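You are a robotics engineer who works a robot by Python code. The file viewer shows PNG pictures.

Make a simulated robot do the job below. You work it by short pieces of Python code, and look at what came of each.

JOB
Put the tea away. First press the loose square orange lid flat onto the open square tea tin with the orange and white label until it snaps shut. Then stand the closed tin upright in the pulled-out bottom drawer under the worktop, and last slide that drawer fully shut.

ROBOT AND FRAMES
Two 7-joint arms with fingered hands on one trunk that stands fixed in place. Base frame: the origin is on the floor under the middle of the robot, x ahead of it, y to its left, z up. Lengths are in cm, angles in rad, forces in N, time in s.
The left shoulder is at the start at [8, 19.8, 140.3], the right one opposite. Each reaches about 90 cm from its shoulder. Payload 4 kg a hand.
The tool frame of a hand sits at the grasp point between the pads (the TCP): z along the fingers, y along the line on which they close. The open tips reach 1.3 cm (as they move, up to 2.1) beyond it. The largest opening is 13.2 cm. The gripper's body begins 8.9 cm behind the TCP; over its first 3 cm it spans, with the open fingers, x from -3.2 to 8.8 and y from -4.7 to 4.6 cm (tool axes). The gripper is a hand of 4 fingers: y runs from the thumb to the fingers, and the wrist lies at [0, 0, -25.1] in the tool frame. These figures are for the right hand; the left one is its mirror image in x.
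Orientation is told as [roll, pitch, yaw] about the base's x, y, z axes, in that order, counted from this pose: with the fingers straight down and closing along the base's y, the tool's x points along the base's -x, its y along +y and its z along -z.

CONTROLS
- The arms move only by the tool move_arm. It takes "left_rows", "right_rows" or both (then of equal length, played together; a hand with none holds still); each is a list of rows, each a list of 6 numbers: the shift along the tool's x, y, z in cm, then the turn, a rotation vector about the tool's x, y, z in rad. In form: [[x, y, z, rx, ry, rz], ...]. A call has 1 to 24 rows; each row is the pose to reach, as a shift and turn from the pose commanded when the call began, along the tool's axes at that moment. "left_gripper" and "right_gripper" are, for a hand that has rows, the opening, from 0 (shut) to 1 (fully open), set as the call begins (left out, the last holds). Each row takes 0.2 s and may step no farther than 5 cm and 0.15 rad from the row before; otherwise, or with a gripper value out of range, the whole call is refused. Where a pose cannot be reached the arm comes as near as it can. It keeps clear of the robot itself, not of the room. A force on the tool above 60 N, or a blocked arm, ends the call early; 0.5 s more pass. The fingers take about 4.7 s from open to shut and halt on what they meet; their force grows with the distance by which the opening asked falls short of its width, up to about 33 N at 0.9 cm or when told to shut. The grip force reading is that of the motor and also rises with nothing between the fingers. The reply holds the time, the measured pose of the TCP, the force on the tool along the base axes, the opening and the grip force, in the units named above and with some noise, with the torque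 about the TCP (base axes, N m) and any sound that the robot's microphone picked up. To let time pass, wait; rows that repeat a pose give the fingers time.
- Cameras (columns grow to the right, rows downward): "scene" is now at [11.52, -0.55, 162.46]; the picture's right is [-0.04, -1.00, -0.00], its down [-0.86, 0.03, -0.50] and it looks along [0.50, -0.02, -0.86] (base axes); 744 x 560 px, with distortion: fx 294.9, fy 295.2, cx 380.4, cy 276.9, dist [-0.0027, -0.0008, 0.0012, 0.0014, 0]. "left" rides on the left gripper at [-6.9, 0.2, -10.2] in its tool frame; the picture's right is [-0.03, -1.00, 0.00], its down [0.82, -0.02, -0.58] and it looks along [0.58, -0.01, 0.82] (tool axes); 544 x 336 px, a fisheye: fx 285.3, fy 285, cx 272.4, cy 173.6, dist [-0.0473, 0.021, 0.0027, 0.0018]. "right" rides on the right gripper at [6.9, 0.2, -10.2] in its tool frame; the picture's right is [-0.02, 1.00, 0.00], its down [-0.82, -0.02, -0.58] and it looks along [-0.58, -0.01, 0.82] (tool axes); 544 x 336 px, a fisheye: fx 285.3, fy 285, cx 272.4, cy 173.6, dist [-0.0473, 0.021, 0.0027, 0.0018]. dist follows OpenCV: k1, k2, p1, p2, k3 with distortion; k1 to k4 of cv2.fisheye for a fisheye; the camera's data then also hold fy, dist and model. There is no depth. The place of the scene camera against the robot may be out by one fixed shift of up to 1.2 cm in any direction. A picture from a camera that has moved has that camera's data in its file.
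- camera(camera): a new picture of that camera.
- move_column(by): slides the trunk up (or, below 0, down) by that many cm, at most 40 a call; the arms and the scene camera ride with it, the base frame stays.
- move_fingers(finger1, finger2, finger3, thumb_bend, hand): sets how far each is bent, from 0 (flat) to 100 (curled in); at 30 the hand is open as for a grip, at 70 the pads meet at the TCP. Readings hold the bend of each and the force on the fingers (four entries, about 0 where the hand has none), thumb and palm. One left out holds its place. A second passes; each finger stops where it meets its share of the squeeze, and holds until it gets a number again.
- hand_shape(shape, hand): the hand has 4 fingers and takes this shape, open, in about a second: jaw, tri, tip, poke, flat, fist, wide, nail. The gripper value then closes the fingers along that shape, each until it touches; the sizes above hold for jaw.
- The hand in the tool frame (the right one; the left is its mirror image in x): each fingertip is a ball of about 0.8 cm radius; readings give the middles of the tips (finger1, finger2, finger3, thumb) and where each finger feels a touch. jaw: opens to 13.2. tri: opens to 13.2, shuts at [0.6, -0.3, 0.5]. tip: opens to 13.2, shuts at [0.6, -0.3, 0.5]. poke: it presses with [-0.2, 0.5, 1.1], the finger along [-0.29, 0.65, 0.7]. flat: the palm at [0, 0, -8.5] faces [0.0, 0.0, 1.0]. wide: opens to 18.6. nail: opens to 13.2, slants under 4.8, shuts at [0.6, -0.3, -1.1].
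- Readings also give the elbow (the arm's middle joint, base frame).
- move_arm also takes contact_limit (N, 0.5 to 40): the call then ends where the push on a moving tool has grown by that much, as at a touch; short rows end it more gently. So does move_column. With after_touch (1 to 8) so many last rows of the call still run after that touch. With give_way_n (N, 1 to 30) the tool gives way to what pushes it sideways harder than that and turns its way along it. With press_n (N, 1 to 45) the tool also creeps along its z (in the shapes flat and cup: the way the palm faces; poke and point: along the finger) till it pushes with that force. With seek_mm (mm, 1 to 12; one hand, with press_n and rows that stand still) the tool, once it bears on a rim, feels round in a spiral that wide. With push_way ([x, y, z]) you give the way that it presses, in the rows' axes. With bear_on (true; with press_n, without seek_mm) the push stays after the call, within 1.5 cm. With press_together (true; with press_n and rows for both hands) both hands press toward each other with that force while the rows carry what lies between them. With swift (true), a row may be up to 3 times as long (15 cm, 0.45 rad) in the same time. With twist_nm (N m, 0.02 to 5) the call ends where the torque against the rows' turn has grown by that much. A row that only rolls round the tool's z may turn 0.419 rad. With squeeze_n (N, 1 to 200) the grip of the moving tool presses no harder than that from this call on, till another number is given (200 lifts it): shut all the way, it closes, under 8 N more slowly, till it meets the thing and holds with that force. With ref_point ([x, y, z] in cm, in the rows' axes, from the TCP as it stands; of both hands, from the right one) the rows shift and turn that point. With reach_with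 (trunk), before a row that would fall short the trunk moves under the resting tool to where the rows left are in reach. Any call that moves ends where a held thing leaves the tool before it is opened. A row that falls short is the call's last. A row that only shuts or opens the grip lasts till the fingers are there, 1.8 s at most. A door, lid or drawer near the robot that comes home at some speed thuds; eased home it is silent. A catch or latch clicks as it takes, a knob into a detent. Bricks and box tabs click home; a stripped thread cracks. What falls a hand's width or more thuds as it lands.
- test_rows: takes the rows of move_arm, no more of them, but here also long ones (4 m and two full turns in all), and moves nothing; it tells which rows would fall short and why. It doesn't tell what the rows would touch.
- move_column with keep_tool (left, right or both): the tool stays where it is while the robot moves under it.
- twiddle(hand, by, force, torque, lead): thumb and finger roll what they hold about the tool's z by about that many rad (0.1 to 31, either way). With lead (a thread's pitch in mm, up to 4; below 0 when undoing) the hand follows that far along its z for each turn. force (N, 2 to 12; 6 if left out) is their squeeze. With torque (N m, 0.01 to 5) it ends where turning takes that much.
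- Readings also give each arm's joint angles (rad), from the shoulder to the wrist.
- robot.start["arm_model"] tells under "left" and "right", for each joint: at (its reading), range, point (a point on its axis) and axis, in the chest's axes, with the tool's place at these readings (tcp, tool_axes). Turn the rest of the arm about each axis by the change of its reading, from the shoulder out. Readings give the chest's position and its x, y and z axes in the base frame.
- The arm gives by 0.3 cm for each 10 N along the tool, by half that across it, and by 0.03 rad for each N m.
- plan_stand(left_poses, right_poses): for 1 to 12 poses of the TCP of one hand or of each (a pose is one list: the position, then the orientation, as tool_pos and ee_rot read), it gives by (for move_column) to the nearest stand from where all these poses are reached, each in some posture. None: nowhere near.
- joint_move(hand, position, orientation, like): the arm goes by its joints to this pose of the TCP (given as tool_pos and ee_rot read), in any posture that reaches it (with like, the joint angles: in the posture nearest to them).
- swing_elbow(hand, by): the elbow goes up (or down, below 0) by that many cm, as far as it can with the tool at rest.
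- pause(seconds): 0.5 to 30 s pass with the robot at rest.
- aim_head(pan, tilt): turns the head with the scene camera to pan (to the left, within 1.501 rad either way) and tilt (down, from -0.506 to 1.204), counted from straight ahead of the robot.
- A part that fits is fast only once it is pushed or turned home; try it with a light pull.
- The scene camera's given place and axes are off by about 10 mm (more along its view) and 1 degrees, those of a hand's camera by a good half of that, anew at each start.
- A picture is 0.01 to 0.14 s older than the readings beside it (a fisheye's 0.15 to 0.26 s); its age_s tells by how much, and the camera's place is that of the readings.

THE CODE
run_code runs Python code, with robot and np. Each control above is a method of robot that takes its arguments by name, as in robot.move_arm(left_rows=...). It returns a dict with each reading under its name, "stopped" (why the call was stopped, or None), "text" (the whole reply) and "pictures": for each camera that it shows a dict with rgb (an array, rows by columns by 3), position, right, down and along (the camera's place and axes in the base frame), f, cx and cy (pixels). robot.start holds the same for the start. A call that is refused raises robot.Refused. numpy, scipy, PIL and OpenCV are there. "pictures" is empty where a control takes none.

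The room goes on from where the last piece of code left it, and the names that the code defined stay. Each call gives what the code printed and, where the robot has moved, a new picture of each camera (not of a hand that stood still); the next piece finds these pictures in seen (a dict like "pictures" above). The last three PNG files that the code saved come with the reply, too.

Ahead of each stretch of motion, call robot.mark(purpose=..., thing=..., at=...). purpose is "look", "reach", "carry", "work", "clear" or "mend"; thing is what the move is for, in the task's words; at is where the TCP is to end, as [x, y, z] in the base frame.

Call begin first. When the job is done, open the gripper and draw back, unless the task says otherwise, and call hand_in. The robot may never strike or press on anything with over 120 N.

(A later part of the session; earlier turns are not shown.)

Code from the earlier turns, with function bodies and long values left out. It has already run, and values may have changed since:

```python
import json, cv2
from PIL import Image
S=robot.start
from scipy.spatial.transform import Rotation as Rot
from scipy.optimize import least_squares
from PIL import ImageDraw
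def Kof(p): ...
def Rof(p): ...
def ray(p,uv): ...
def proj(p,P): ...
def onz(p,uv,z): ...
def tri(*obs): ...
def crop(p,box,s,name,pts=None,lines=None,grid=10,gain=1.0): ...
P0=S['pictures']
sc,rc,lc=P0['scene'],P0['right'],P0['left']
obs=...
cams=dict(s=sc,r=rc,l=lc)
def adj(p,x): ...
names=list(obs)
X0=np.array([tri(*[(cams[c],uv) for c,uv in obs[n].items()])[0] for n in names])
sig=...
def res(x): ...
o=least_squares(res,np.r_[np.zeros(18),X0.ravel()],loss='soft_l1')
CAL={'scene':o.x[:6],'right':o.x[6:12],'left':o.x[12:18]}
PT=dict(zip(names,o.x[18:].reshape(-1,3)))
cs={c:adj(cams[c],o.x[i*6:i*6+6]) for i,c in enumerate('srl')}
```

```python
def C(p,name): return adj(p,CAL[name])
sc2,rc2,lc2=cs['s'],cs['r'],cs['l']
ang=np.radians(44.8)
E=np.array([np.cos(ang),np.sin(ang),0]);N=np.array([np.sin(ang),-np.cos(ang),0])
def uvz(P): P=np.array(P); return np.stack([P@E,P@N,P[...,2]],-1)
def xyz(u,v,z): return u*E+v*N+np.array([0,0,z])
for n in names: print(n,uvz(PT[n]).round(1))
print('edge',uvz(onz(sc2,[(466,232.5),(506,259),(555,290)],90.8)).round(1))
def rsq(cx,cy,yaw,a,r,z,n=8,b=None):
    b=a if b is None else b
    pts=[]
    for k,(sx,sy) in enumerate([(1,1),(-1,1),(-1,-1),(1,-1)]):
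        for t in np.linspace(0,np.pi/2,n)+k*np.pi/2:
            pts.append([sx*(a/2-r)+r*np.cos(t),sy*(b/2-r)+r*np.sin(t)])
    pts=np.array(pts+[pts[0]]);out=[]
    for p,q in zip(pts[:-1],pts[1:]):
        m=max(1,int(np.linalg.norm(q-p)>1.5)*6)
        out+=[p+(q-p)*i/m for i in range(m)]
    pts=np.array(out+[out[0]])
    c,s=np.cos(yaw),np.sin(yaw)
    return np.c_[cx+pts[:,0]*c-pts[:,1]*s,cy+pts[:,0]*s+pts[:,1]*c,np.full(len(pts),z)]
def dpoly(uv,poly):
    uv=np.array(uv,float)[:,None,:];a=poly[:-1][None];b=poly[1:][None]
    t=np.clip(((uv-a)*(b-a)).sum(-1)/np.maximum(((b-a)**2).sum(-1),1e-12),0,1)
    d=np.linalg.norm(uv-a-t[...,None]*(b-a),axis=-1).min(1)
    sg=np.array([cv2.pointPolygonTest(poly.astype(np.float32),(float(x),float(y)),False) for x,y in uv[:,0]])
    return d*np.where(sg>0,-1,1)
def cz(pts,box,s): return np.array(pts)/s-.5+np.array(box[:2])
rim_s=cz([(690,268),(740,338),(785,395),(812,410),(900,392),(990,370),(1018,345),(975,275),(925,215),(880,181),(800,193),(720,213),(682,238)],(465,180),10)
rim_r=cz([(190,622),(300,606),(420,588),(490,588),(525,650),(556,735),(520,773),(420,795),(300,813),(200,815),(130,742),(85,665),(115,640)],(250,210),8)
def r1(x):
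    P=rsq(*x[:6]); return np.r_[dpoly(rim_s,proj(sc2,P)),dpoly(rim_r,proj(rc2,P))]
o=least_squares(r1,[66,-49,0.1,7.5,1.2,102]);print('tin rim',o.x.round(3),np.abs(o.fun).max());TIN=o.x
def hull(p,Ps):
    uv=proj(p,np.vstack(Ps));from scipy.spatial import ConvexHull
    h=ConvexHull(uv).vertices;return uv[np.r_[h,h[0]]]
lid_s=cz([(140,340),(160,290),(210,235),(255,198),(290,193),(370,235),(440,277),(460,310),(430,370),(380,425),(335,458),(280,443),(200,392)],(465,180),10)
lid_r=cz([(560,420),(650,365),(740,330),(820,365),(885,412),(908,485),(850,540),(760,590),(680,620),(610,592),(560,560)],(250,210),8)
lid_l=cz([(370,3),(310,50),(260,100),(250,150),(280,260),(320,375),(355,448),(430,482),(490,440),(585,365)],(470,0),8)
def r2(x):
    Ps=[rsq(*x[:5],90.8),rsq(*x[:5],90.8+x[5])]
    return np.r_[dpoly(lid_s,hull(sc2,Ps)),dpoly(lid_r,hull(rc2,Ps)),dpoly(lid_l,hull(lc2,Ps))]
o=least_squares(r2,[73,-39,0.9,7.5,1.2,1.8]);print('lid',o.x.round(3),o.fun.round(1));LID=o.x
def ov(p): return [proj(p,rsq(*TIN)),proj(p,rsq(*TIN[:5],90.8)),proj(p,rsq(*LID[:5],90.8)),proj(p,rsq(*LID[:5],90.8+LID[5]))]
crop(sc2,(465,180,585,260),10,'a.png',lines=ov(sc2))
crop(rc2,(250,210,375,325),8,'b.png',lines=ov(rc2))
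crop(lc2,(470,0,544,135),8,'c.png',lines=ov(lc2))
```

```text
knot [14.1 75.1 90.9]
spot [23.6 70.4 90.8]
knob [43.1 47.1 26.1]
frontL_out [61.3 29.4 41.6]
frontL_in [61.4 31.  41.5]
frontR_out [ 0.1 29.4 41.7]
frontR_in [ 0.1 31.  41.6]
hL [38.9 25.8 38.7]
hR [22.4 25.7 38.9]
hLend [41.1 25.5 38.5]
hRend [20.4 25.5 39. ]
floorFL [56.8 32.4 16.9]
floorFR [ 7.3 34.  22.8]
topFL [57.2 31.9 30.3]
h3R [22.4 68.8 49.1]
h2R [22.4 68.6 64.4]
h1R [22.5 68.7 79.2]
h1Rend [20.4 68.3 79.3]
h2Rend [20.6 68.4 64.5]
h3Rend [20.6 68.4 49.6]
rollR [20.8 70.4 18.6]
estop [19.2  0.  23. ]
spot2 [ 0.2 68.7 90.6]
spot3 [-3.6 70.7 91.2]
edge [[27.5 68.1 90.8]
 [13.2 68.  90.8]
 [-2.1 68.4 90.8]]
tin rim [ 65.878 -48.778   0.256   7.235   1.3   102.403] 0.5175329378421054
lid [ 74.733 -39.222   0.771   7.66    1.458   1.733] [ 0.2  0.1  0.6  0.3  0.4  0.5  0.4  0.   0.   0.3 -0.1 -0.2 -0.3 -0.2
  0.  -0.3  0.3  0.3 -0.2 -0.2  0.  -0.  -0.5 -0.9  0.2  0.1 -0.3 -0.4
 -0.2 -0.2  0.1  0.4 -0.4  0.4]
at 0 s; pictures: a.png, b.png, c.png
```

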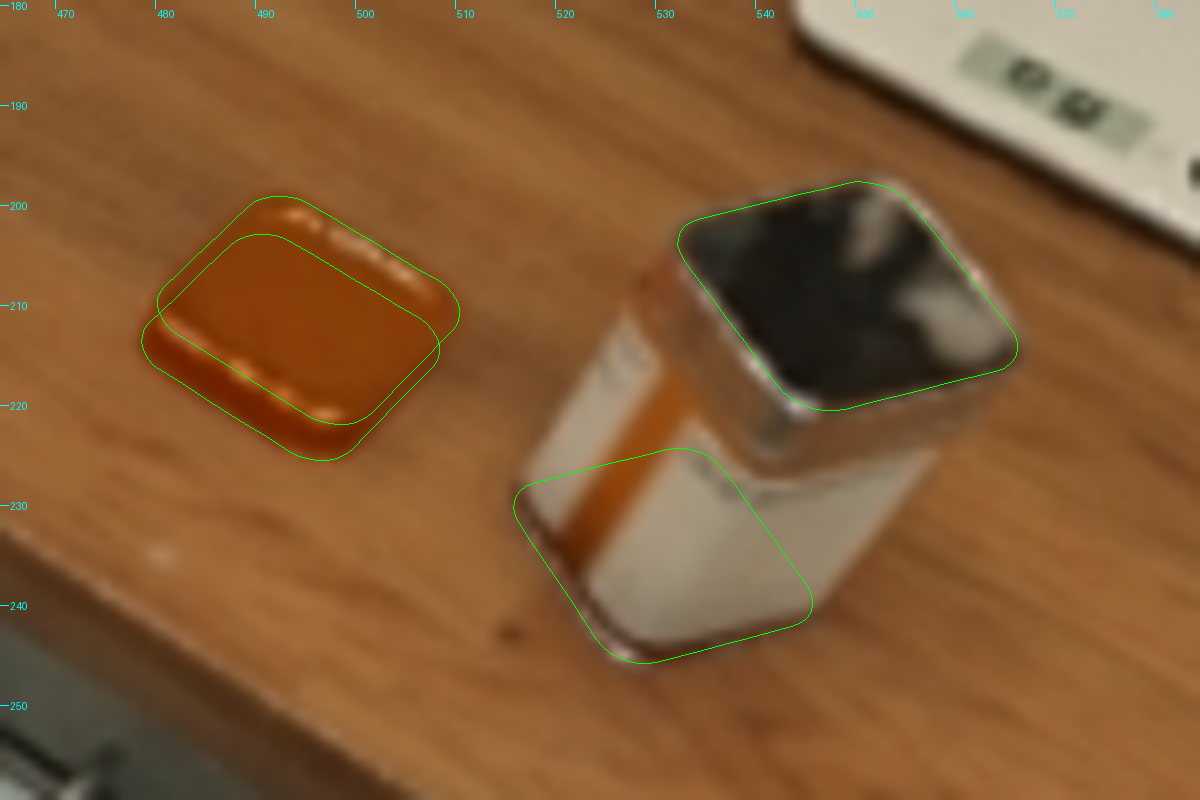

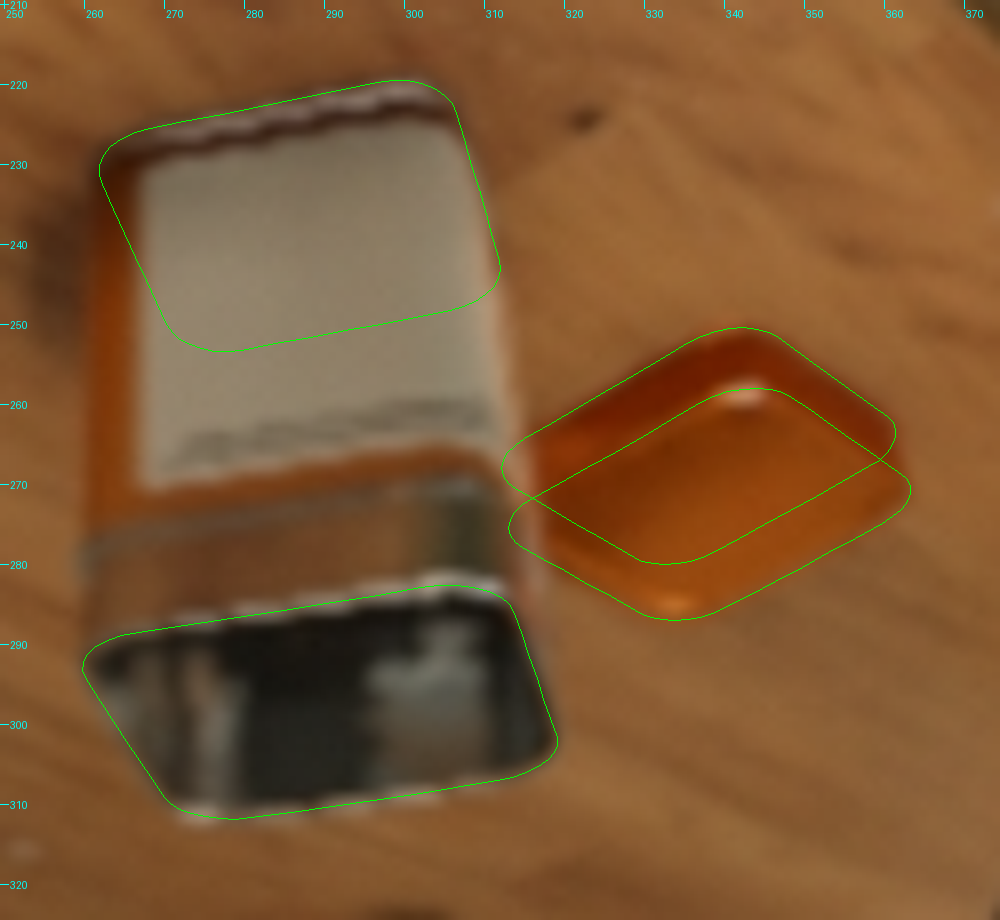

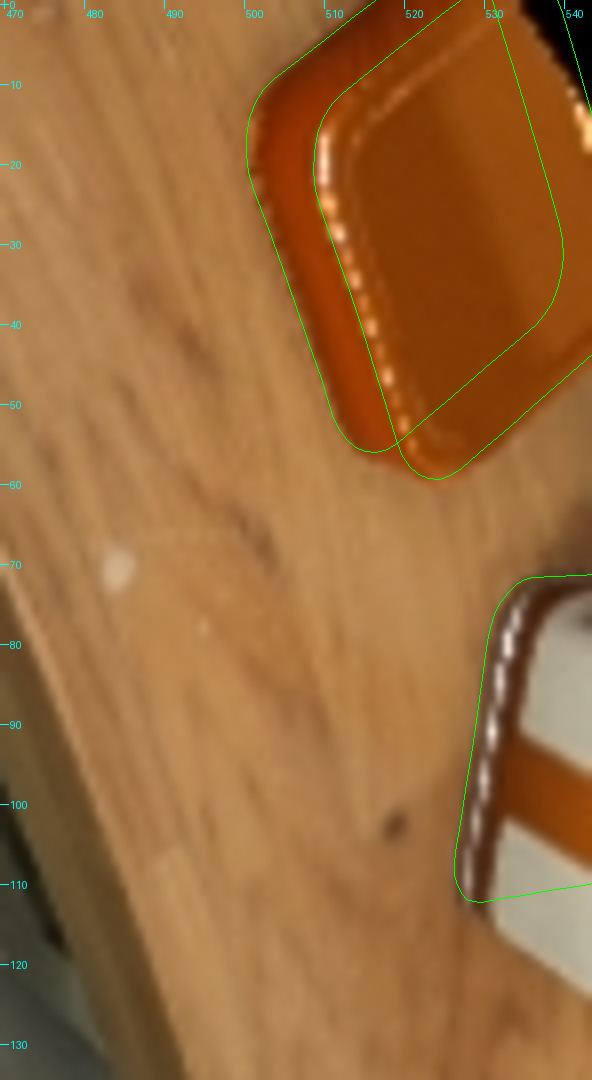

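```python
AM=S['arm_model']
R0=np.diag([-1.,1,-1])
def Rrpy(rpy): return Rot.from_euler('xyz',rpy).as_matrix()@R0
def rpyR(R): return Rot.from_matrix(R@R0.T).as_euler('xyz')
def rod(a,t):
    K=np.array([[0,-a[2],a[1]],[a[2],0,-a[0]],[-a[1],a[0],0]]);return np.eye(3)+np.sin(t)*K+(1-np.cos(t))*K@K
CH0=np.array(S['chest position']);CA=np.array(S['chest axes']).T
def fk(h,q,cz_=140.34):
    m=AM[h];R=np.eye(3);t=np.zeros(3);pts=[]
    for i in range(7):
        a=np.array(m['axis'][i]);a=a/np.linalg.norm(a);p=np.array(m['point'][i])
        pts.append(R@p+t)
        Ri=rod(a,q[i]-m['at'][i]);t=R@(p-Ri@p)+t;R=R@Ri
    ch=np.array([CH0[0],CH0[1],cz_])
    P=R@np.array(m['tcp'])+t
    return CA@P+ch,CA@R@np.array(m['tool_axes']).T,np.array(pts)@CA.T+ch
def ik(h,P,R,cz_,q0,w=0.02):
    rg=np.array(AM[h]['range']);q0=np.clip(q0,rg[:,0]+1e-4,rg[:,1]-1e-4)
    def f(q):
        p,r,_=fk(h,q,cz_);return np.r_[p-P,30*Rot.from_matrix(r@R.T).as_rotvec(),w*(q-q0)]
    o=least_squares(f,q0,bounds=(rg[:,0],rg[:,1]),max_nfev=80)
    return o.x,np.linalg.norm(o.fun[:6])
qr=np.array(S['right_joint angles']);ql=np.array(S['left_joint angles'])
print(fk('right',qr))
pts=fk('right',qr)[2];print(np.linalg.norm(np.diff(pts,axis=0),axis=1),np.linalg.norm(pts[5]-pts[3]))
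def Rt(yaw,ty=0,tx=0): return Rrpy([0,0,yaw])@Rot.from_rotvec([0,ty,0]).as_matrix()@Rot.from_rotvec([tx,0,0]).as_matrix()
for tilt in (0,-.1,-.15,-.2,-.25,-.3,-.35,-.4,-.5):
    R=Rt(LID[2]-np.pi/2,tilt);R2=Rt(TIN[2]-np.pi/2,tilt);R3=Rt(TIN[2],tilt)
    a=[LID[0],LID[1],92.5,*rpyR(R)];b=[TIN[0],TIN[1],104,*rpyR(R2)];c=[TIN[0],TIN[1],104,*rpyR(R3)]
    print(tilt,R[:,2].round(2),[robot.plan_stand(right_poses=[list(map(float,k))])['text'] for k in (a,b,c)])
```

```text
(array([ 37.7016799 , -50.67541195, 112.20792384]), array([[-1.00000935e+00, -9.21440863e-04,  9.28659836e-04],
       [-9.04041048e-04,  1.00000879e+00, -9.94369409e-04],
       [-9.31671256e-04, -9.91529331e-04, -1.00001812e+00]]), array([[  7.913285  , -19.67763   , 150.358275  ],
       [  7.91628438, -19.67163669, 140.358178  ],
       [  6.07630081, -17.75807622, 123.76739719],
       [ 17.85836443, -30.02784921, 126.12764022],
       [ 24.99993746, -37.45409899, 127.5582483 ],
       [ 37.67632414, -50.65097149, 137.34838297],
       [ 37.68832404, -50.65993403, 130.34823595]]))
[10.00009925 16.80182315 17.1736746  10.40182151 20.75319156  7.00016305] 30.72409099874773
0 [ 0.  0. -1.] ['by: None', 'by: None', 'by: None']
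-0.1 [ 0.07 -0.07 -1.  ] ['by: None', 'by: None', 'by: None']
-0.15 [ 0.1  -0.11 -0.99] ['by: None', 'by: None', 'by: None']
-0.2 [ 0.14 -0.14 -0.98] ['by: None', 'by: None', 'by: -10.0']
-0.25 [ 0.17 -0.18 -0.97] ['by: None', 'by: -10.0', 'by: -10.0']
-0.3 [ 0.21 -0.21 -0.96] ['by: None', 'by: -10.0', 'by: -10.0']
-0.35 [ 0.24 -0.25 -0.94] ['by: None', 'by: -10.0', 'by: -10.0']
-0.4 [ 0.27 -0.28 -0.92] ['by: -20.0', 'by: -10.0', 'by: -10.0']
-0.5 [ 0.33 -0.34 -0.88] ['by: -20.0', 'by: -10.0', 'by: -10.0']
at 0 s; pictures: scene
```

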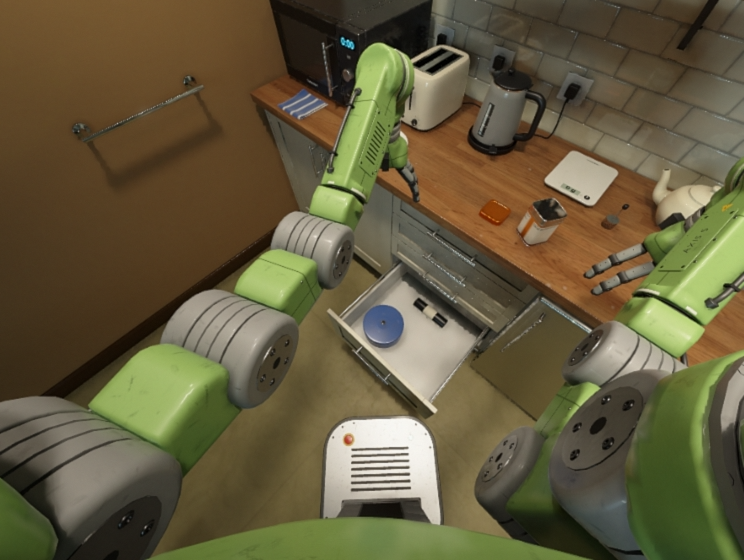

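```python
rg=np.array(AM['right']['range'])
best=[]
for q3 in np.linspace(*rg[2],25):
    for q4 in np.linspace(*rg[3],25):
        q=qr.copy();q[2]=q3;q[3]=q4;pts=fk('right',q)[2];best.append((np.linalg.norm(pts[5]-pts[1]),q3,q4))
print(sorted(best)[-3:])
def ikm(h,P,R,c,seeds):
    r=[ik(h,P,R,c,s) for s in seeds];return min(r,key=lambda t:t[1])
for yaw,name in ((LID[2]-np.pi/2,'closeE'),):
  for c in (140.3,130,125,120,115):
    for tilt in (-.2,-.25,-.3,-.35,-.4):
        R=Rt(yaw,tilt);q,e=ik('right',np.array([LID[0],LID[1],92.7]),R,c,qr)
        print(name,c,tilt,round(e,2),q.round(2),fk('right',q,c)[2][2:5,2].round(0))
```

```text
[(np.float64(64.65516233663264), np.float64(-0.18980875000000003), np.float64(0.24580333333333335)), (np.float64(64.67992877428848), np.float64(-0.27780250000000006), np.float64(0.35125)), (np.float64(64.68891518224244), np.float64(-0.18980875000000003), np.float64(0.35125))]
closeE 140.3 -0.2 3.7 [ 0.25  1.22 -0.21  0.33  2.67  1.29  1.8 ] [135. 129. 123.]
closeE 140.3 -0.25 3.0 [ 0.24  1.21 -0.21  0.33  2.65  1.25  1.83] [134. 128. 123.]
closeE 140.3 -0.3 2.34 [ 0.23  1.2  -0.21  0.33  2.63  1.21  1.88] [134. 128. 122.]
closeE 140.3 -0.35 1.7 [ 0.22  1.2  -0.21  0.33  2.6   1.17  1.92] [134. 128. 122.]
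closeE 140.3 -0.4 1.09 [ 0.21  1.19 -0.21  0.33  2.57  1.13  1.97] [134. 128. 122.]
closeE 130 -0.2 1.45 [ 0.25  1.37 -0.21  0.33  2.58  1.54  1.69] [127. 123. 119.]
closeE 130 -0.25 0.7 [ 0.24  1.37 -0.21  0.33  2.57  1.5   1.72] [127. 123. 119.]
closeE 130 -0.3 0.0 [ 0.23  1.29 -0.12  0.34  2.54  1.5   1.74] [125. 122. 118.]
closeE 130 -0.35 0.0 [0.22 1.07 0.14 0.39 2.49 1.55 1.72] [122. 119. 116.]
closeE 130 -0.4 0.0 [0.21 0.95 0.26 0.43 2.46 1.55 1.73] [120. 118. 115.]
closeE 125 -0.2 0.84 [ 0.25  1.45 -0.21  0.33  2.54  1.65  1.63] [123. 121. 117.]
closeE 125 -0.25 0.06 [ 0.24  1.45 -0.21  0.33  2.52  1.62  1.67] [123. 121. 117.]
closeE 125 -0.3 0.0 [0.23 1.16 0.13 0.38 2.46 1.71 1.63] [118. 117. 115.]
closeE 125 -0.35 0.0 [0.22 1.03 0.27 0.42 2.43 1.71 1.63] [116. 115. 113.]
closeE 125 -0.4 0.0 [0.21 0.93 0.36 0.46 2.4  1.7  1.64] [115. 114. 112.]
closeE 120 -0.2 0.52 [ 0.25  1.53 -0.21  0.33  2.49  1.77  1.58] [119. 119. 116.]
closeE 120 -0.25 0.0 [0.24 1.35 0.01 0.36 2.44 1.81 1.56] [116. 116. 114.]
closeE 120 -0.3 0.0 [0.23 1.17 0.2  0.4  2.39 1.85 1.54] [114. 114. 112.]
closeE 120 -0.35 0.0 [0.22 1.06 0.32 0.44 2.36 1.85 1.55] [112. 112. 111.]
closeE 120 -0.4 0.0 [0.21 0.97 0.41 0.48 2.34 1.84 1.56] [110. 111. 110.]
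closeE 115 -0.2 0.51 [ 0.25  1.61 -0.21  0.33  2.44  1.87  1.52] [116. 116. 114.]
closeE 115 -0.25 0.0 [0.24 1.42 0.02 0.36 2.39 1.93 1.49] [112. 114. 112.]
closeE 115 -0.3 0.0 [0.23 1.25 0.21 0.4  2.34 1.97 1.47] [110. 111. 111.]
closeE 115 -0.35 0.0 [0.22 1.13 0.33 0.44 2.31 1.97 1.47] [108. 110. 109.]
closeE 115 -0.4 0.0 [0.21 1.04 0.42 0.48 2.28 1.96 1.48] [106. 108. 108.]
at 0 s; pictures: none, as the robot has not moved
```

```python
from scipy.spatial.transform import Slerp
from scipy.interpolate import PchipInterpolator
CMD={h:(np.array(S[h+'_tool_pos']),Rrpy([0,0,0])) for h in ('left','right')}
LAST=S
def meas(h,r=None):
    r=r or LAST; return np.array(r[h+'_tool_pos'],float),Rrpy(r[h+'_ee_rot'])
def sync(h): CMD[h]=meas(h)
def torows(h,poses):
    P,R=CMD[h]
    return [[float(v) for v in np.r_[R.T@(p-P),Rot.from_matrix(R.T@r).as_rotvec()]] for p,r in poses]
def path(h,wps,step=3.0,rstep=0.1,n=None,start=None):
    P,R=start or CMD[h]
    W=[(P,R)]+[(np.array(p,float),r) for p,r in wps]
    X=np.array([np.r_[p,Rot.from_matrix(r@R.T).as_rotvec()] for p,r in W])
    d=np.maximum(np.linalg.norm(np.diff(X[:,:3],axis=0),axis=1)/step,np.linalg.norm(np.diff(X[:,3:],axis=0),axis=1)/rstep)
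    s=np.r_[0,np.cumsum(np.maximum(d,1e-6))];f=PchipInterpolator(s,X)
    n=n or max(2,int(np.ceil(s[-1]*1.3)))
    t=np.arange(1,n+1)/n;t=0.4*t+0.6*(3*t**2-2*t**3)
    return [(x[:3],Rot.from_rotvec(x[3:]).as_matrix()@R) for x in f(t*s[-1])]
def show(r,h='right'):
    print('t',r['time'],'stopped:',r['stopped'])
    for l in r['text'].split('\n'):
        other='left' if h=='right' else 'right'
        if not l.startswith(other+'_') and not l.startswith(('chest axes','time','head')): print('  ',l)
def go(h,poses,grip=None,quiet=False,**kw):
    global LAST
    a={h+'_rows':torows(h,poses)}
    if grip is not None: a[h+'_gripper']=grip
    r=robot.move_arm(**a,**kw);LAST=r
    if r['stopped'] or 'press_n' in kw or 'give_way_n' in kw: sync(h)
    else: CMD[h]=poses[-1]
    if not quiet: show(r,h)
    p,R=meas(h);print('err',(p-poses[-1][0]).round(2),Rot.from_matrix(R@poses[-1][1].T).as_rotvec().round(3))
    return r
for tilt in (-.25,-.28,-.32,-.36):
    print(tilt,robot.test_rows(right_rows=torows('right',[(np.array([LID[0],LID[1],92.7]),Rt(LID[2]-np.pi/2,tilt))]))['text'])
RG=Rt(LID[2]-np.pi/2,-.28)
ps=path('right',[((61,-42,111),RG)])
print(len(ps),robot.test_rows(right_rows=torows('right',ps))['text'])
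q=qr
for p,r in ps: q,e=ik('right',p,r,140.3,q);print(p.round(1),round(e,2),q.round(2))
for c in (135,130,125,121):
    q,e=ik('right',p,r,c,q);print(c,round(e,2),q.round(2),fk('right',q,c)[2][2:5,2].round(0))
for p,r in [((72,-38,106),RG),((74.7,-39.2,100),RG),((74.7,-39.2,92.7),RG),((65.9,-48.8,106),Rt(TIN[2]-np.pi/2,-.28)),((65.9,-48.8,98),Rt(TIN[2]-np.pi/2,-.28))]:
    q,e=ik('right',np.array(p),r,121,q);print(p,round(e,2),q.round(2),fk('right',q,121)[2][2:5,2].round(0))
```

```text
-0.25 right hand would fall short: row 1 (row 1: the arm is stretched; short by 4.5 cm and 0.087 rad; the last pose is in reach with the trunk moved by -15.0 cm; with reach_with the robot looks for a place from which the rows are in reach)
right fingertips at the last pose, as now bent (base frame): [[78.8, -32.8, 91.9], [81.3, -35.3, 92.8], [70.7, -45.6, 92.8], [68.2, -43.1, 91.9]]
-0.28 right hand would fall short: row 1 (row 1: the arm is stretched; short by 3.8 cm and 0.07 rad; the last pose is in reach with the trunk moved by -10.0 cm; with reach_with the robot looks for a place from which the rows are in reach)
right fingertips at the last pose, as now bent (base frame): [[78.9, -32.8, 91.8], [81.3, -35.3, 92.8], [70.7, -45.6, 92.9], [68.3, -43.1, 91.9]]
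-0.32 right hand would fall short: row 1 (row 1: the arm is stretched; short by 3.0 cm and 0.052 rad; the last pose is in reach with the trunk moved by -10.0 cm; with reach_with the robot looks for a place from which the rows are in reach)
right fingertips at the last pose, as now bent (base frame): [[78.9, -32.8, 91.8], [81.3, -35.3, 92.9], [70.7, -45.6, 92.9], [68.3, -43.2, 91.8]]
-0.36 right hand would fall short: row 1 (row 1: the arm is stretched; short by 2.2 cm and 0.035 rad; the last pose is in reach with the trunk moved by -5.0 cm; with reach_with the robot looks for a place from which the rows are in reach)
right fingertips at the last pose, as now bent (base frame): [[78.9, -32.9, 91.7], [81.3, -35.3, 93.0], [70.7, -45.6, 93.0], [68.3, -43.2, 91.8]]
11 every row is in reach
right fingertips at the last pose, as now bent (base frame): [[65.1, -35.6, 110.2], [67.6, -38.0, 111.2], [57.0, -48.4, 111.2], [54.5, -45.9, 110.2]]
[ 39.2 -50.5 111.9] 0.0 [ 0.78 -0.12  1.58  0.61  1.85  2.86 -0.46]
[ 40.9 -49.8 111.8] 0.0 [ 0.75 -0.09  1.52  0.67  1.86  2.86 -0.37]
[ 43.  -49.  111.7] 0.0 [ 0.7  -0.05  1.43  0.74  1.86  2.86 -0.25]
[ 45.5 -48.  111.6] 0.0 [ 0.65  0.01  1.32  0.83  1.86  2.86 -0.11]
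[ 48.1 -47.  111.5] 0.0 [0.6  0.08 1.18 0.92 1.87 2.84 0.05]
[ 50.9 -45.9 111.4] 0.0 [0.54 0.16 1.04 1.   1.88 2.81 0.22]
[ 53.5 -44.9 111.3] 0.0 [0.49 0.25 0.9  1.07 1.91 2.75 0.4 ]
[ 56.  -44.  111.2] 0.0 [0.44 0.33 0.78 1.11 1.94 2.68 0.58]
[ 58.1 -43.1 111.1] 0.0 [0.4  0.4  0.68 1.14 1.97 2.62 0.75]
[ 59.8 -42.5 111. ] 0.0 [0.37 0.46 0.61 1.14 2.   2.56 0.88]
[ 61. -42. 111.] 0.0 [0.34 0.49 0.56 1.14 2.02 2.51 0.97]
135 0.0 [0.34 0.52 0.74 1.   1.89 2.67 0.83] [120. 119. 122.]
130 0.0 [0.34 0.56 0.91 0.83 1.79 2.78 0.73] [116. 118. 121.]
125 0.0 [0.34 0.65 1.04 0.63 1.72 2.85 0.66] [112. 117. 121.]
121 0.0 [0.34 0.75 1.12 0.45 1.71 2.86 0.65] [109. 117. 121.]
(72, -38, 106) 0.0 [0.22 1.18 0.41 0.49 2.13 2.32 1.23] [115. 119. 120.]
(74.7, -39.2, 100) 0.0 [0.23 1.33 0.11 0.44 2.33 2.01 1.45] [117. 118. 118.]
(74.7, -39.2, 92.7) 0.0 [0.23 1.24 0.05 0.49 2.4  1.86 1.54] [116. 114. 113.]
(65.9, -48.8, 106) 0.0 [0.38 1.15 0.54 0.33 2.03 2.35 1.55] [114. 120. 121.]
(65.9, -48.8, 98) 0.0 [0.38 0.98 0.52 0.46 2.11 2.24 1.64] [112. 114. 114.]
at 0 s; pictures: scene
```

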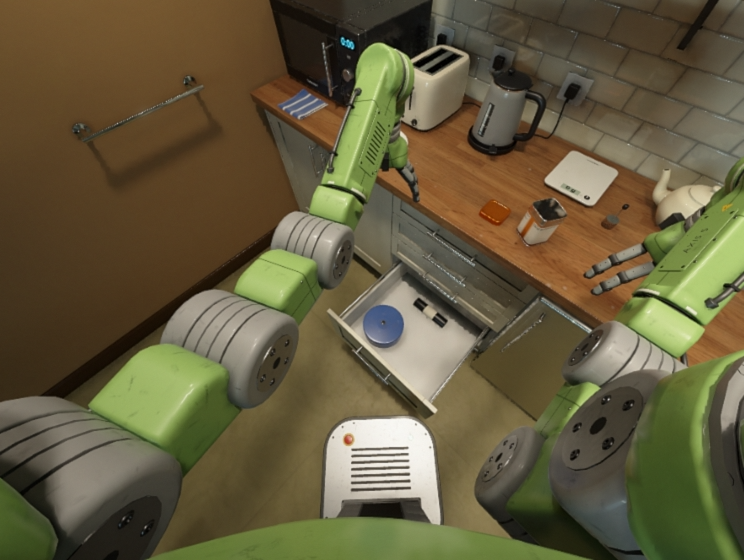

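```python
TILT=-.26
RG=Rt(LID[2]-np.pi/2,TILT)
robot.mark(purpose='reach',thing='square orange lid',at=[74.7,-39.2,92.9])
r=go('right',path('right',[((61,-43.5,110.5),RG)]),grip=0.78)
```

```text
t 2.8 stopped: None
   right_tool_pos: [61.22, -43.52, 110.57]
   right_ee_rot: [-0.003, -0.259, -0.795]
   right_ft_force: [0.0, 0.1, 0.6]
   right_moment: [-0.03, 0.0, 0.01]
   right_grip_width: 9.92
   right_gripper_force: 0.1
   right_shape: jaw
   right_bend: [39.0, 39.0, 39.0, 40.0]
   right_finger forces: [0.0, 0.1, 0.1, 0.0, 0.1, 0.1]
   right_fingertips: [[1.78, 5.9, 0.57], [-1.74, 5.89, 0.42], [-1.73, -5.86, 0.52], [1.78, -5.9, 0.51]]
   right_joint angles: [0.372, 0.401, 0.836, 0.866, 2.142, 2.37, 1.061]
   right_elbow: [29.81, -28.17, 122.9]
   right joints allow a turn about the tool's z of: [2.094, -4.363]
   trunk travel left (down, up): [-81.3, 2.7]
   chest position: [0.5, -0.18, 140.28]
err [ 0.22 -0.02  0.07] [-0.001  0.003  0.004]
at 3 s; pictures: scene, right
```

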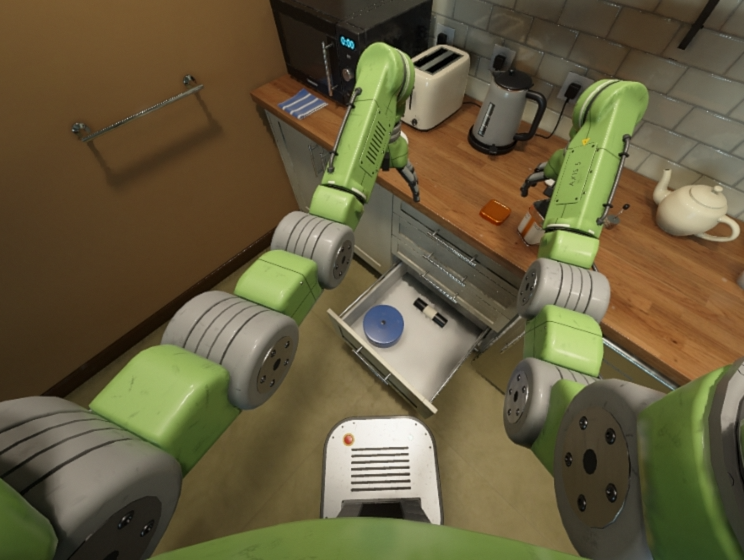

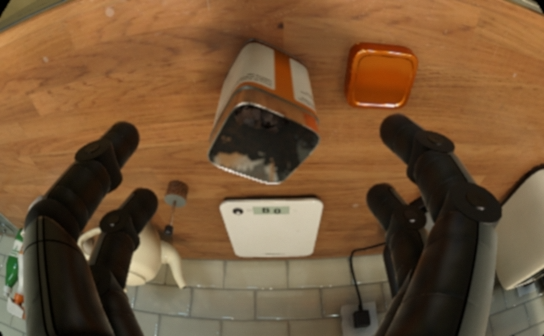

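```python
def snap(name,n=4):
    ps=[robot.camera(camera=name)['pictures'][name] for _ in range(n)]
    p=dict(ps[-1]);p['rgb']=np.mean([q['rgb'] for q in ps],0).round().astype(np.uint8)
    for k in ('position','right','down','along'): p[k]=np.mean([q[k] for q in ps],0)
    return p
r=robot.camera(camera='right');print(r['text']);print({k:v for k,v in r['pictures']['right'].items() if k!='rgb'})
R1=snap('right');print(R1['position'],R1['along'])
p=C(R1,'right')
crop(p,(195,30,335,195),7,'a.png',lines=ov(p))
crop(p,(195,30,335,195),7,'b.png',gain=1.2)
crop(p,(330,30,430,120),10,'c.png',lines=ov(p))
```

```text
taken
{'position': array([ 54.53, -36.68, 118.62]), 'right': array([0.732 , 0.6813, 0.004 ]), 'down': array([ 0.4348, -0.4717,  0.7671]), 'along': array([ 0.5246, -0.5597, -0.6415]), 'f': 285.3, 'cx': 272.4, 'cy': 173.6, 'fy': 285.0, 'dist': array([-0.0473,  0.021 ,  0.0027,  0.0018]), 'model': 'fisheye', 'age_s': 0.246}
[ 54.53 -36.68 118.62] [ 0.5246 -0.5597 -0.6415]
at 3 s; pictures: a.png, b.png, c.png
```

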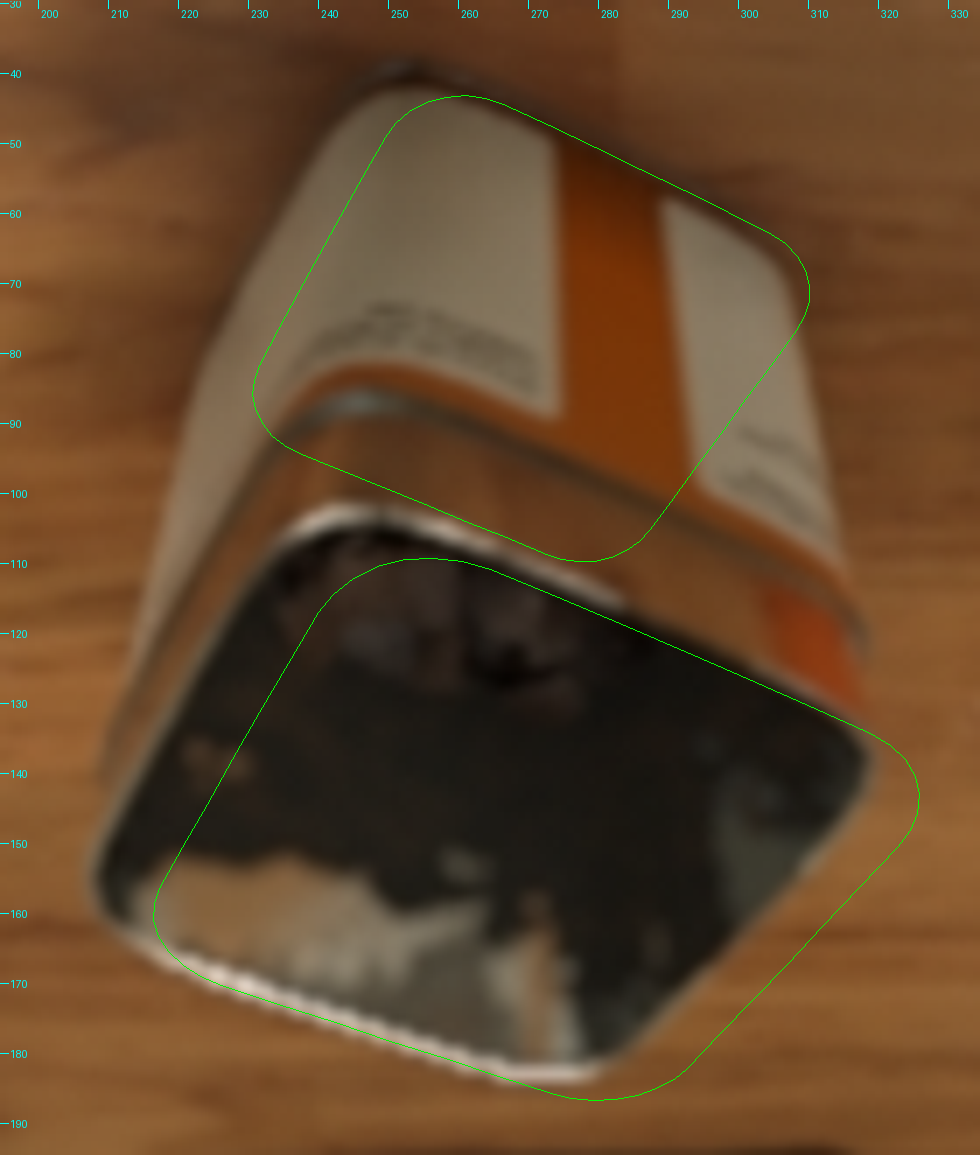

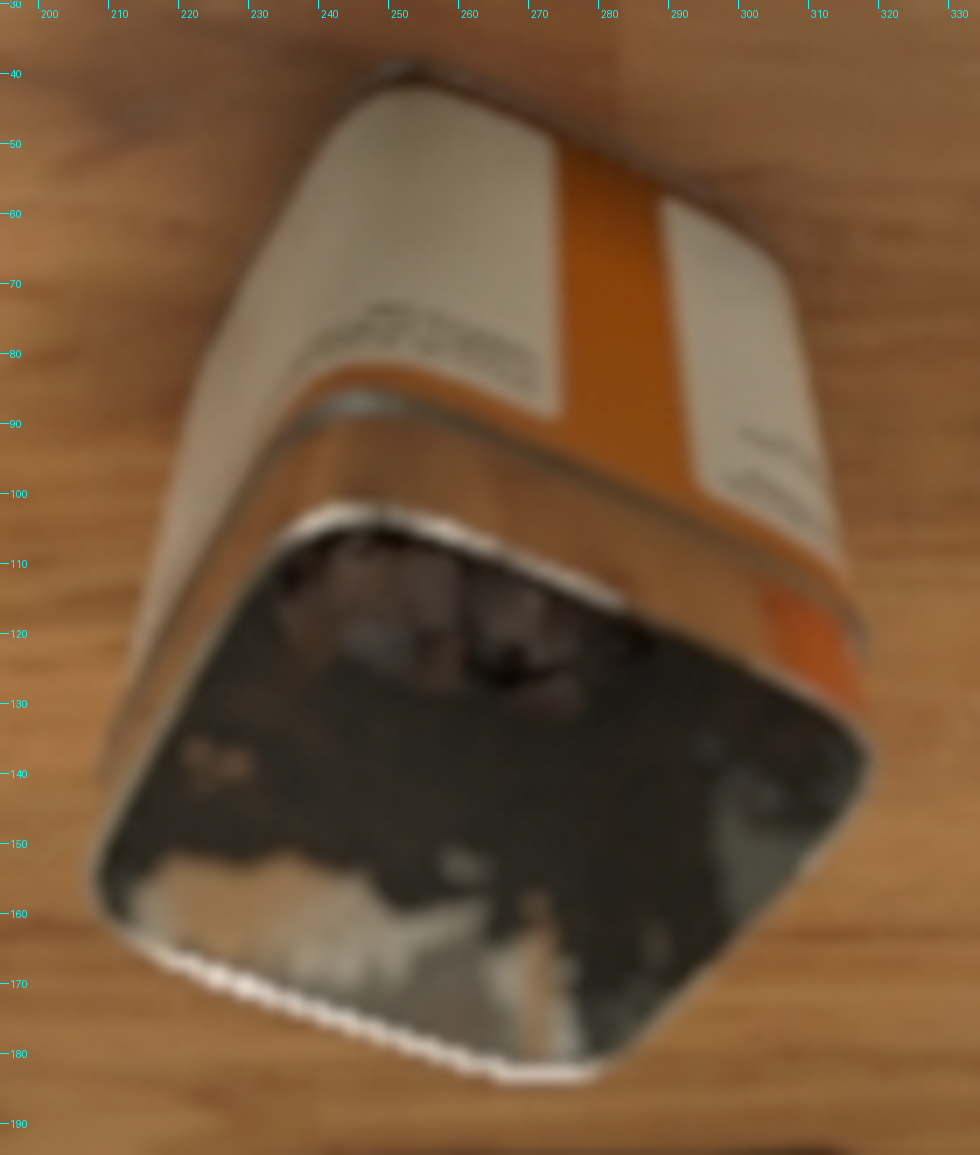

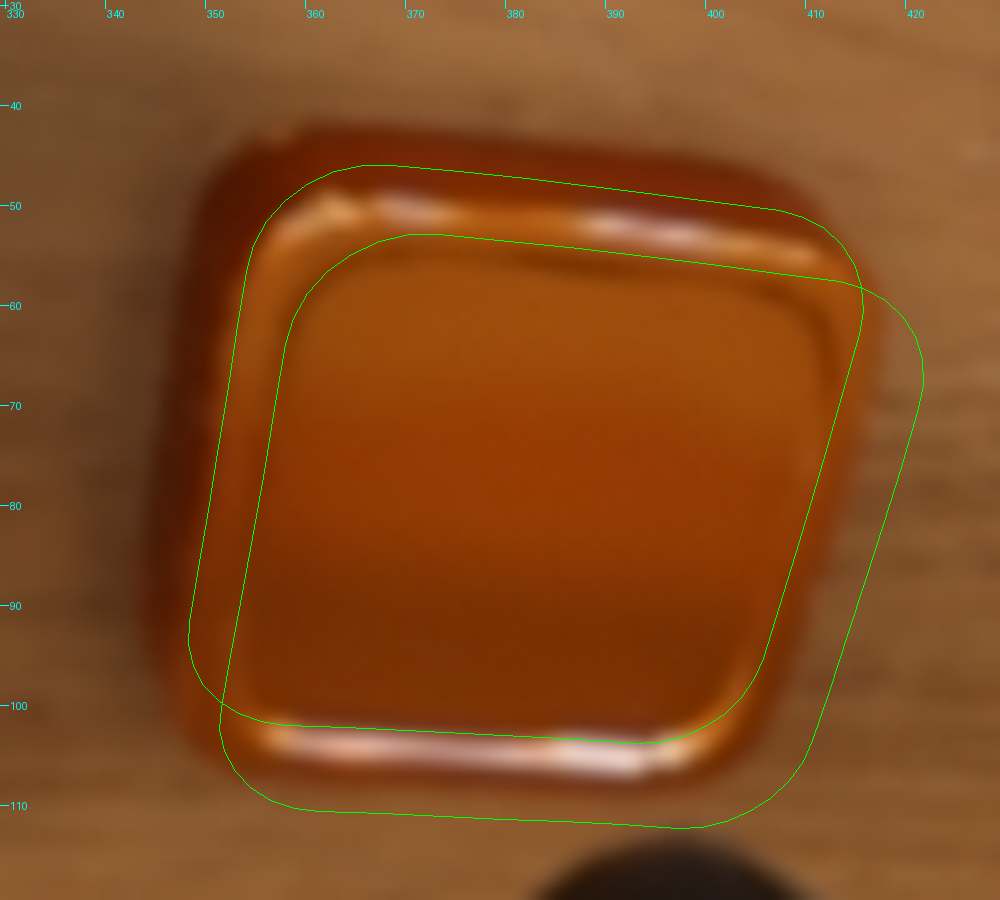

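```python
def toolcam(p,P,R):
    return R.T@(p['position']-P),R.T@Rof(p)
a0=toolcam(rc,*meas('right',S));a1=toolcam(R1,*meas('right'))
print(a0,a1)
TC_t=(a0[0]+a1[0])/2;TC_R=Rot.from_matrix([a0[1],a1[1]]).mean().as_matrix()
def toolof(p):
    R=Rof(p)@TC_R.T;return p['position']-R@TC_t,R
def ball(p,Pc,r=0.8,n=40):
    d=Pc-p['position'];L=np.linalg.norm(d);d/=L
    a=np.cross(d,[0.3,0.2,1]);a/=np.linalg.norm(a);b=np.cross(d,a);t=np.linspace(0,2*np.pi,n)
    s=r/L;return proj(p,p['position']+L*(np.sqrt(1-s*s)*d+s*(np.cos(t)[:,None]*a+np.sin(t)[:,None]*b)))
def tipsw(p,tips):
    P,R=toolof(p);return np.array(tips)@R.T+P
T0=np.array([[1.8,7.42,.48],[-1.8,7.42,.48],[-1.8,-7.42,.48],[1.8,-7.42,.48]])
T1=np.array([[1.8,5.89,.5],[-1.8,5.89,.5],[-1.8,-5.89,.5],[1.8,-5.89,.5]])
crop(C(rc,'right'),(0,0,544,336),3,'a.png',lines=[ball(C(rc,'right'),t) for t in tipsw(rc,T0)],grid=50,gain=1.3)
crop(C(R1,'right'),(0,0,544,336),3,'b.png',lines=[ball(C(R1,'right'),t) for t in tipsw(R1,T1)],pts=proj(C(R1,'right'),[PT[k] for k in ('knot','spot','spot2','spot3')]),grid=50,gain=1.3)
```

```text
(array([  7.02970649,   0.29702985, -10.42      ]), array([[-0.02618944, -0.8170527 , -0.57596788],
       [ 0.99965555, -0.02042501, -0.01648028],
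       [ 0.00170111, -0.5762011 ,  0.81730618]])) (array([  7.18689754,  -0.01649554, -10.23193196]), array([[-2.63790486e-02, -8.16290925e-01, -5.77038363e-01],
       [ 9.99651993e-01, -2.16545801e-02, -1.50656037e-02],
       [-1.97607850e-04, -5.77234965e-01,  8.16578077e-01]]))
at 3 s; pictures: a.png, b.png
```

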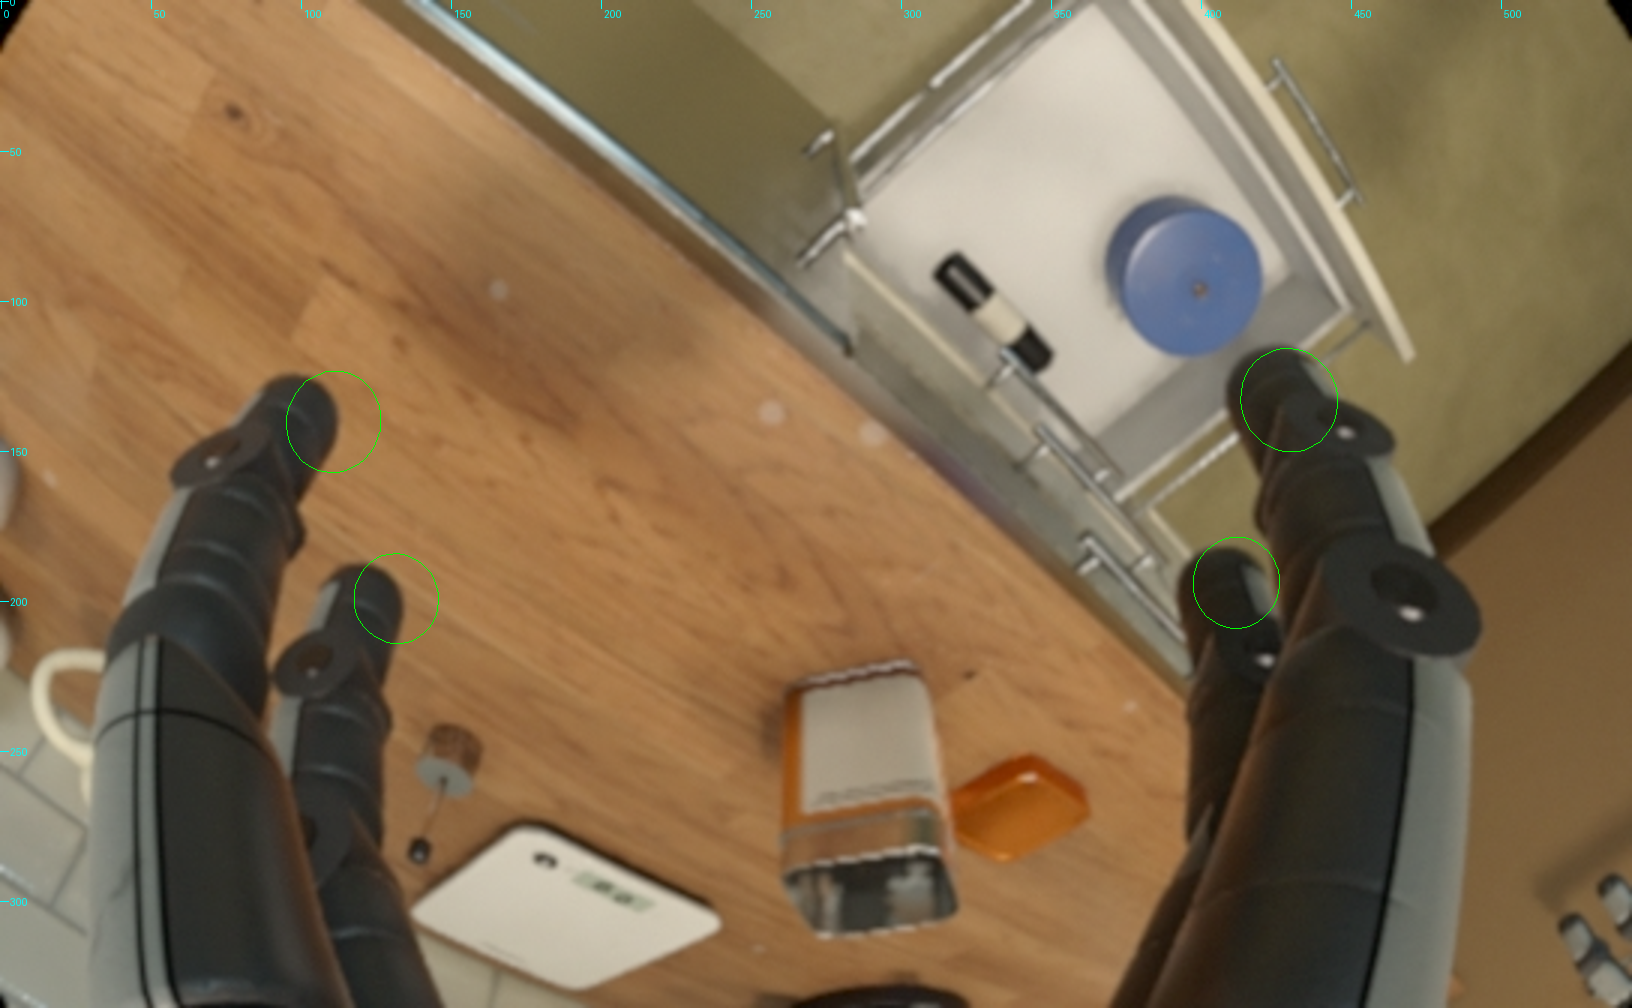

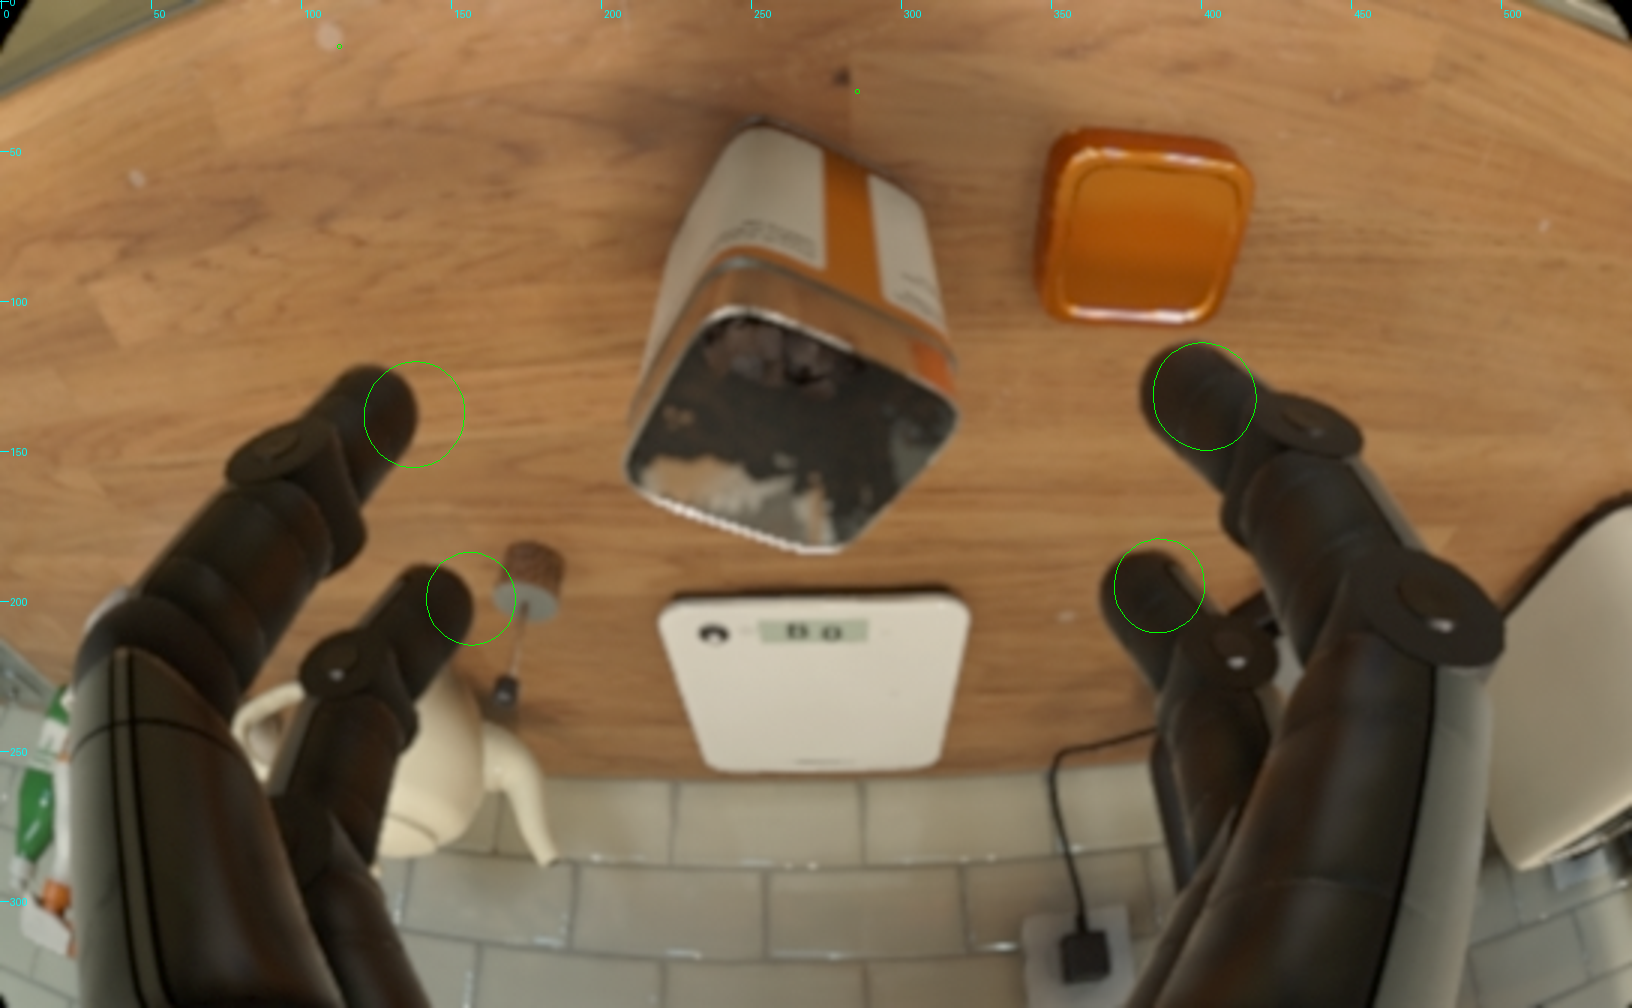

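```python
print(seen['right']['position'],seen['scene']['position'],seen['scene']['along'],LAST['chest axes'],LAST['left_tool_pos'],{k:v['position'] for k,v in LAST['pictures'].items()})
r=robot.pause(seconds=0.5);print(r['text'])
print(robot.camera(camera='right')['pictures']['right']['position'])
```

```text
[ 54.53 -36.68 118.62] [ 11.65  -0.51 162.37] [ 0.5029 -0.0171 -0.8642] [[1.0, 0.0, -0.0035], [0.0, 1.0, 0.0013], [0.0035, -0.0013, 1.0]] [63.4, -3.78, 111.99] {}
time: 3.3
left_tool_pos: [63.41, -3.77, 111.98]
left_ee_rot: [0.003, 0.001, 0.001]
left_ft_force: [0.0, -1.2, 0.6]
left_mean force: [-0.21, -0.03, -0.04]
left_moment: [-0.02, 0.02, -0.01]
left_grip_width: 13.18
left_gripper_force: 0.0
left_shape: jaw
left_bend: [30.0, 30.0, 30.0, 30.0]
left_finger forces: [0.0, 0.0, 0.0, 0.0, 0.0, 0.0]
left_fingertips: [[-1.82, 7.42, 0.46], [1.83, 7.37, 0.54], [1.73, -7.39, 0.45], [-1.86, -7.47, 0.5]]
left_joint angles: [-0.4, 1.007, 0.112, 0.906, 1.963, 2.733, -2.349]
left_elbow: [36.55, 7.72, 127.09]
right_tool_pos: [61.2, -43.52, 110.56]
right_ee_rot: [-0.001, -0.261, -0.795]
right_ft_force: [-0.1, 0.6, -0.8]
right_mean force: [0.03, 0.07, 0.04]
right_moment: [0.01, 0.03, 0.0]
right_grip_width: 9.92
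right_gripper_force: 0.1
right_shape: jaw
right_bend: [39.0, 39.0, 39.0, 40.0]
right_finger forces: [0.1, 0.0, 0.1, 0.1, 0.1, 0.0]
right_fingertips: [[1.78, 5.9, 0.57], [-1.74, 5.89, 0.42], [-1.73, -5.86, 0.52], [1.78, -5.9, 0.51]]
right_joint angles: [0.374, 0.398, 0.836, 0.871, 2.145, 2.367, 1.063]
right_elbow: [30.29, -28.11, 122.6]
trunk travel left (down, up): [-81.3, 2.7]
chest position: [0.5, -0.18, 140.28]
chest axes: [[1.0, 0.0, -0.0035], [0.0, 1.0, 0.0014], [0.0035, -0.0014, 1.0]]
head pan, tilt: [-0.037, 1.04]
[ 54.59 -36.49 118.54]
at 3 s; pictures: scene
```

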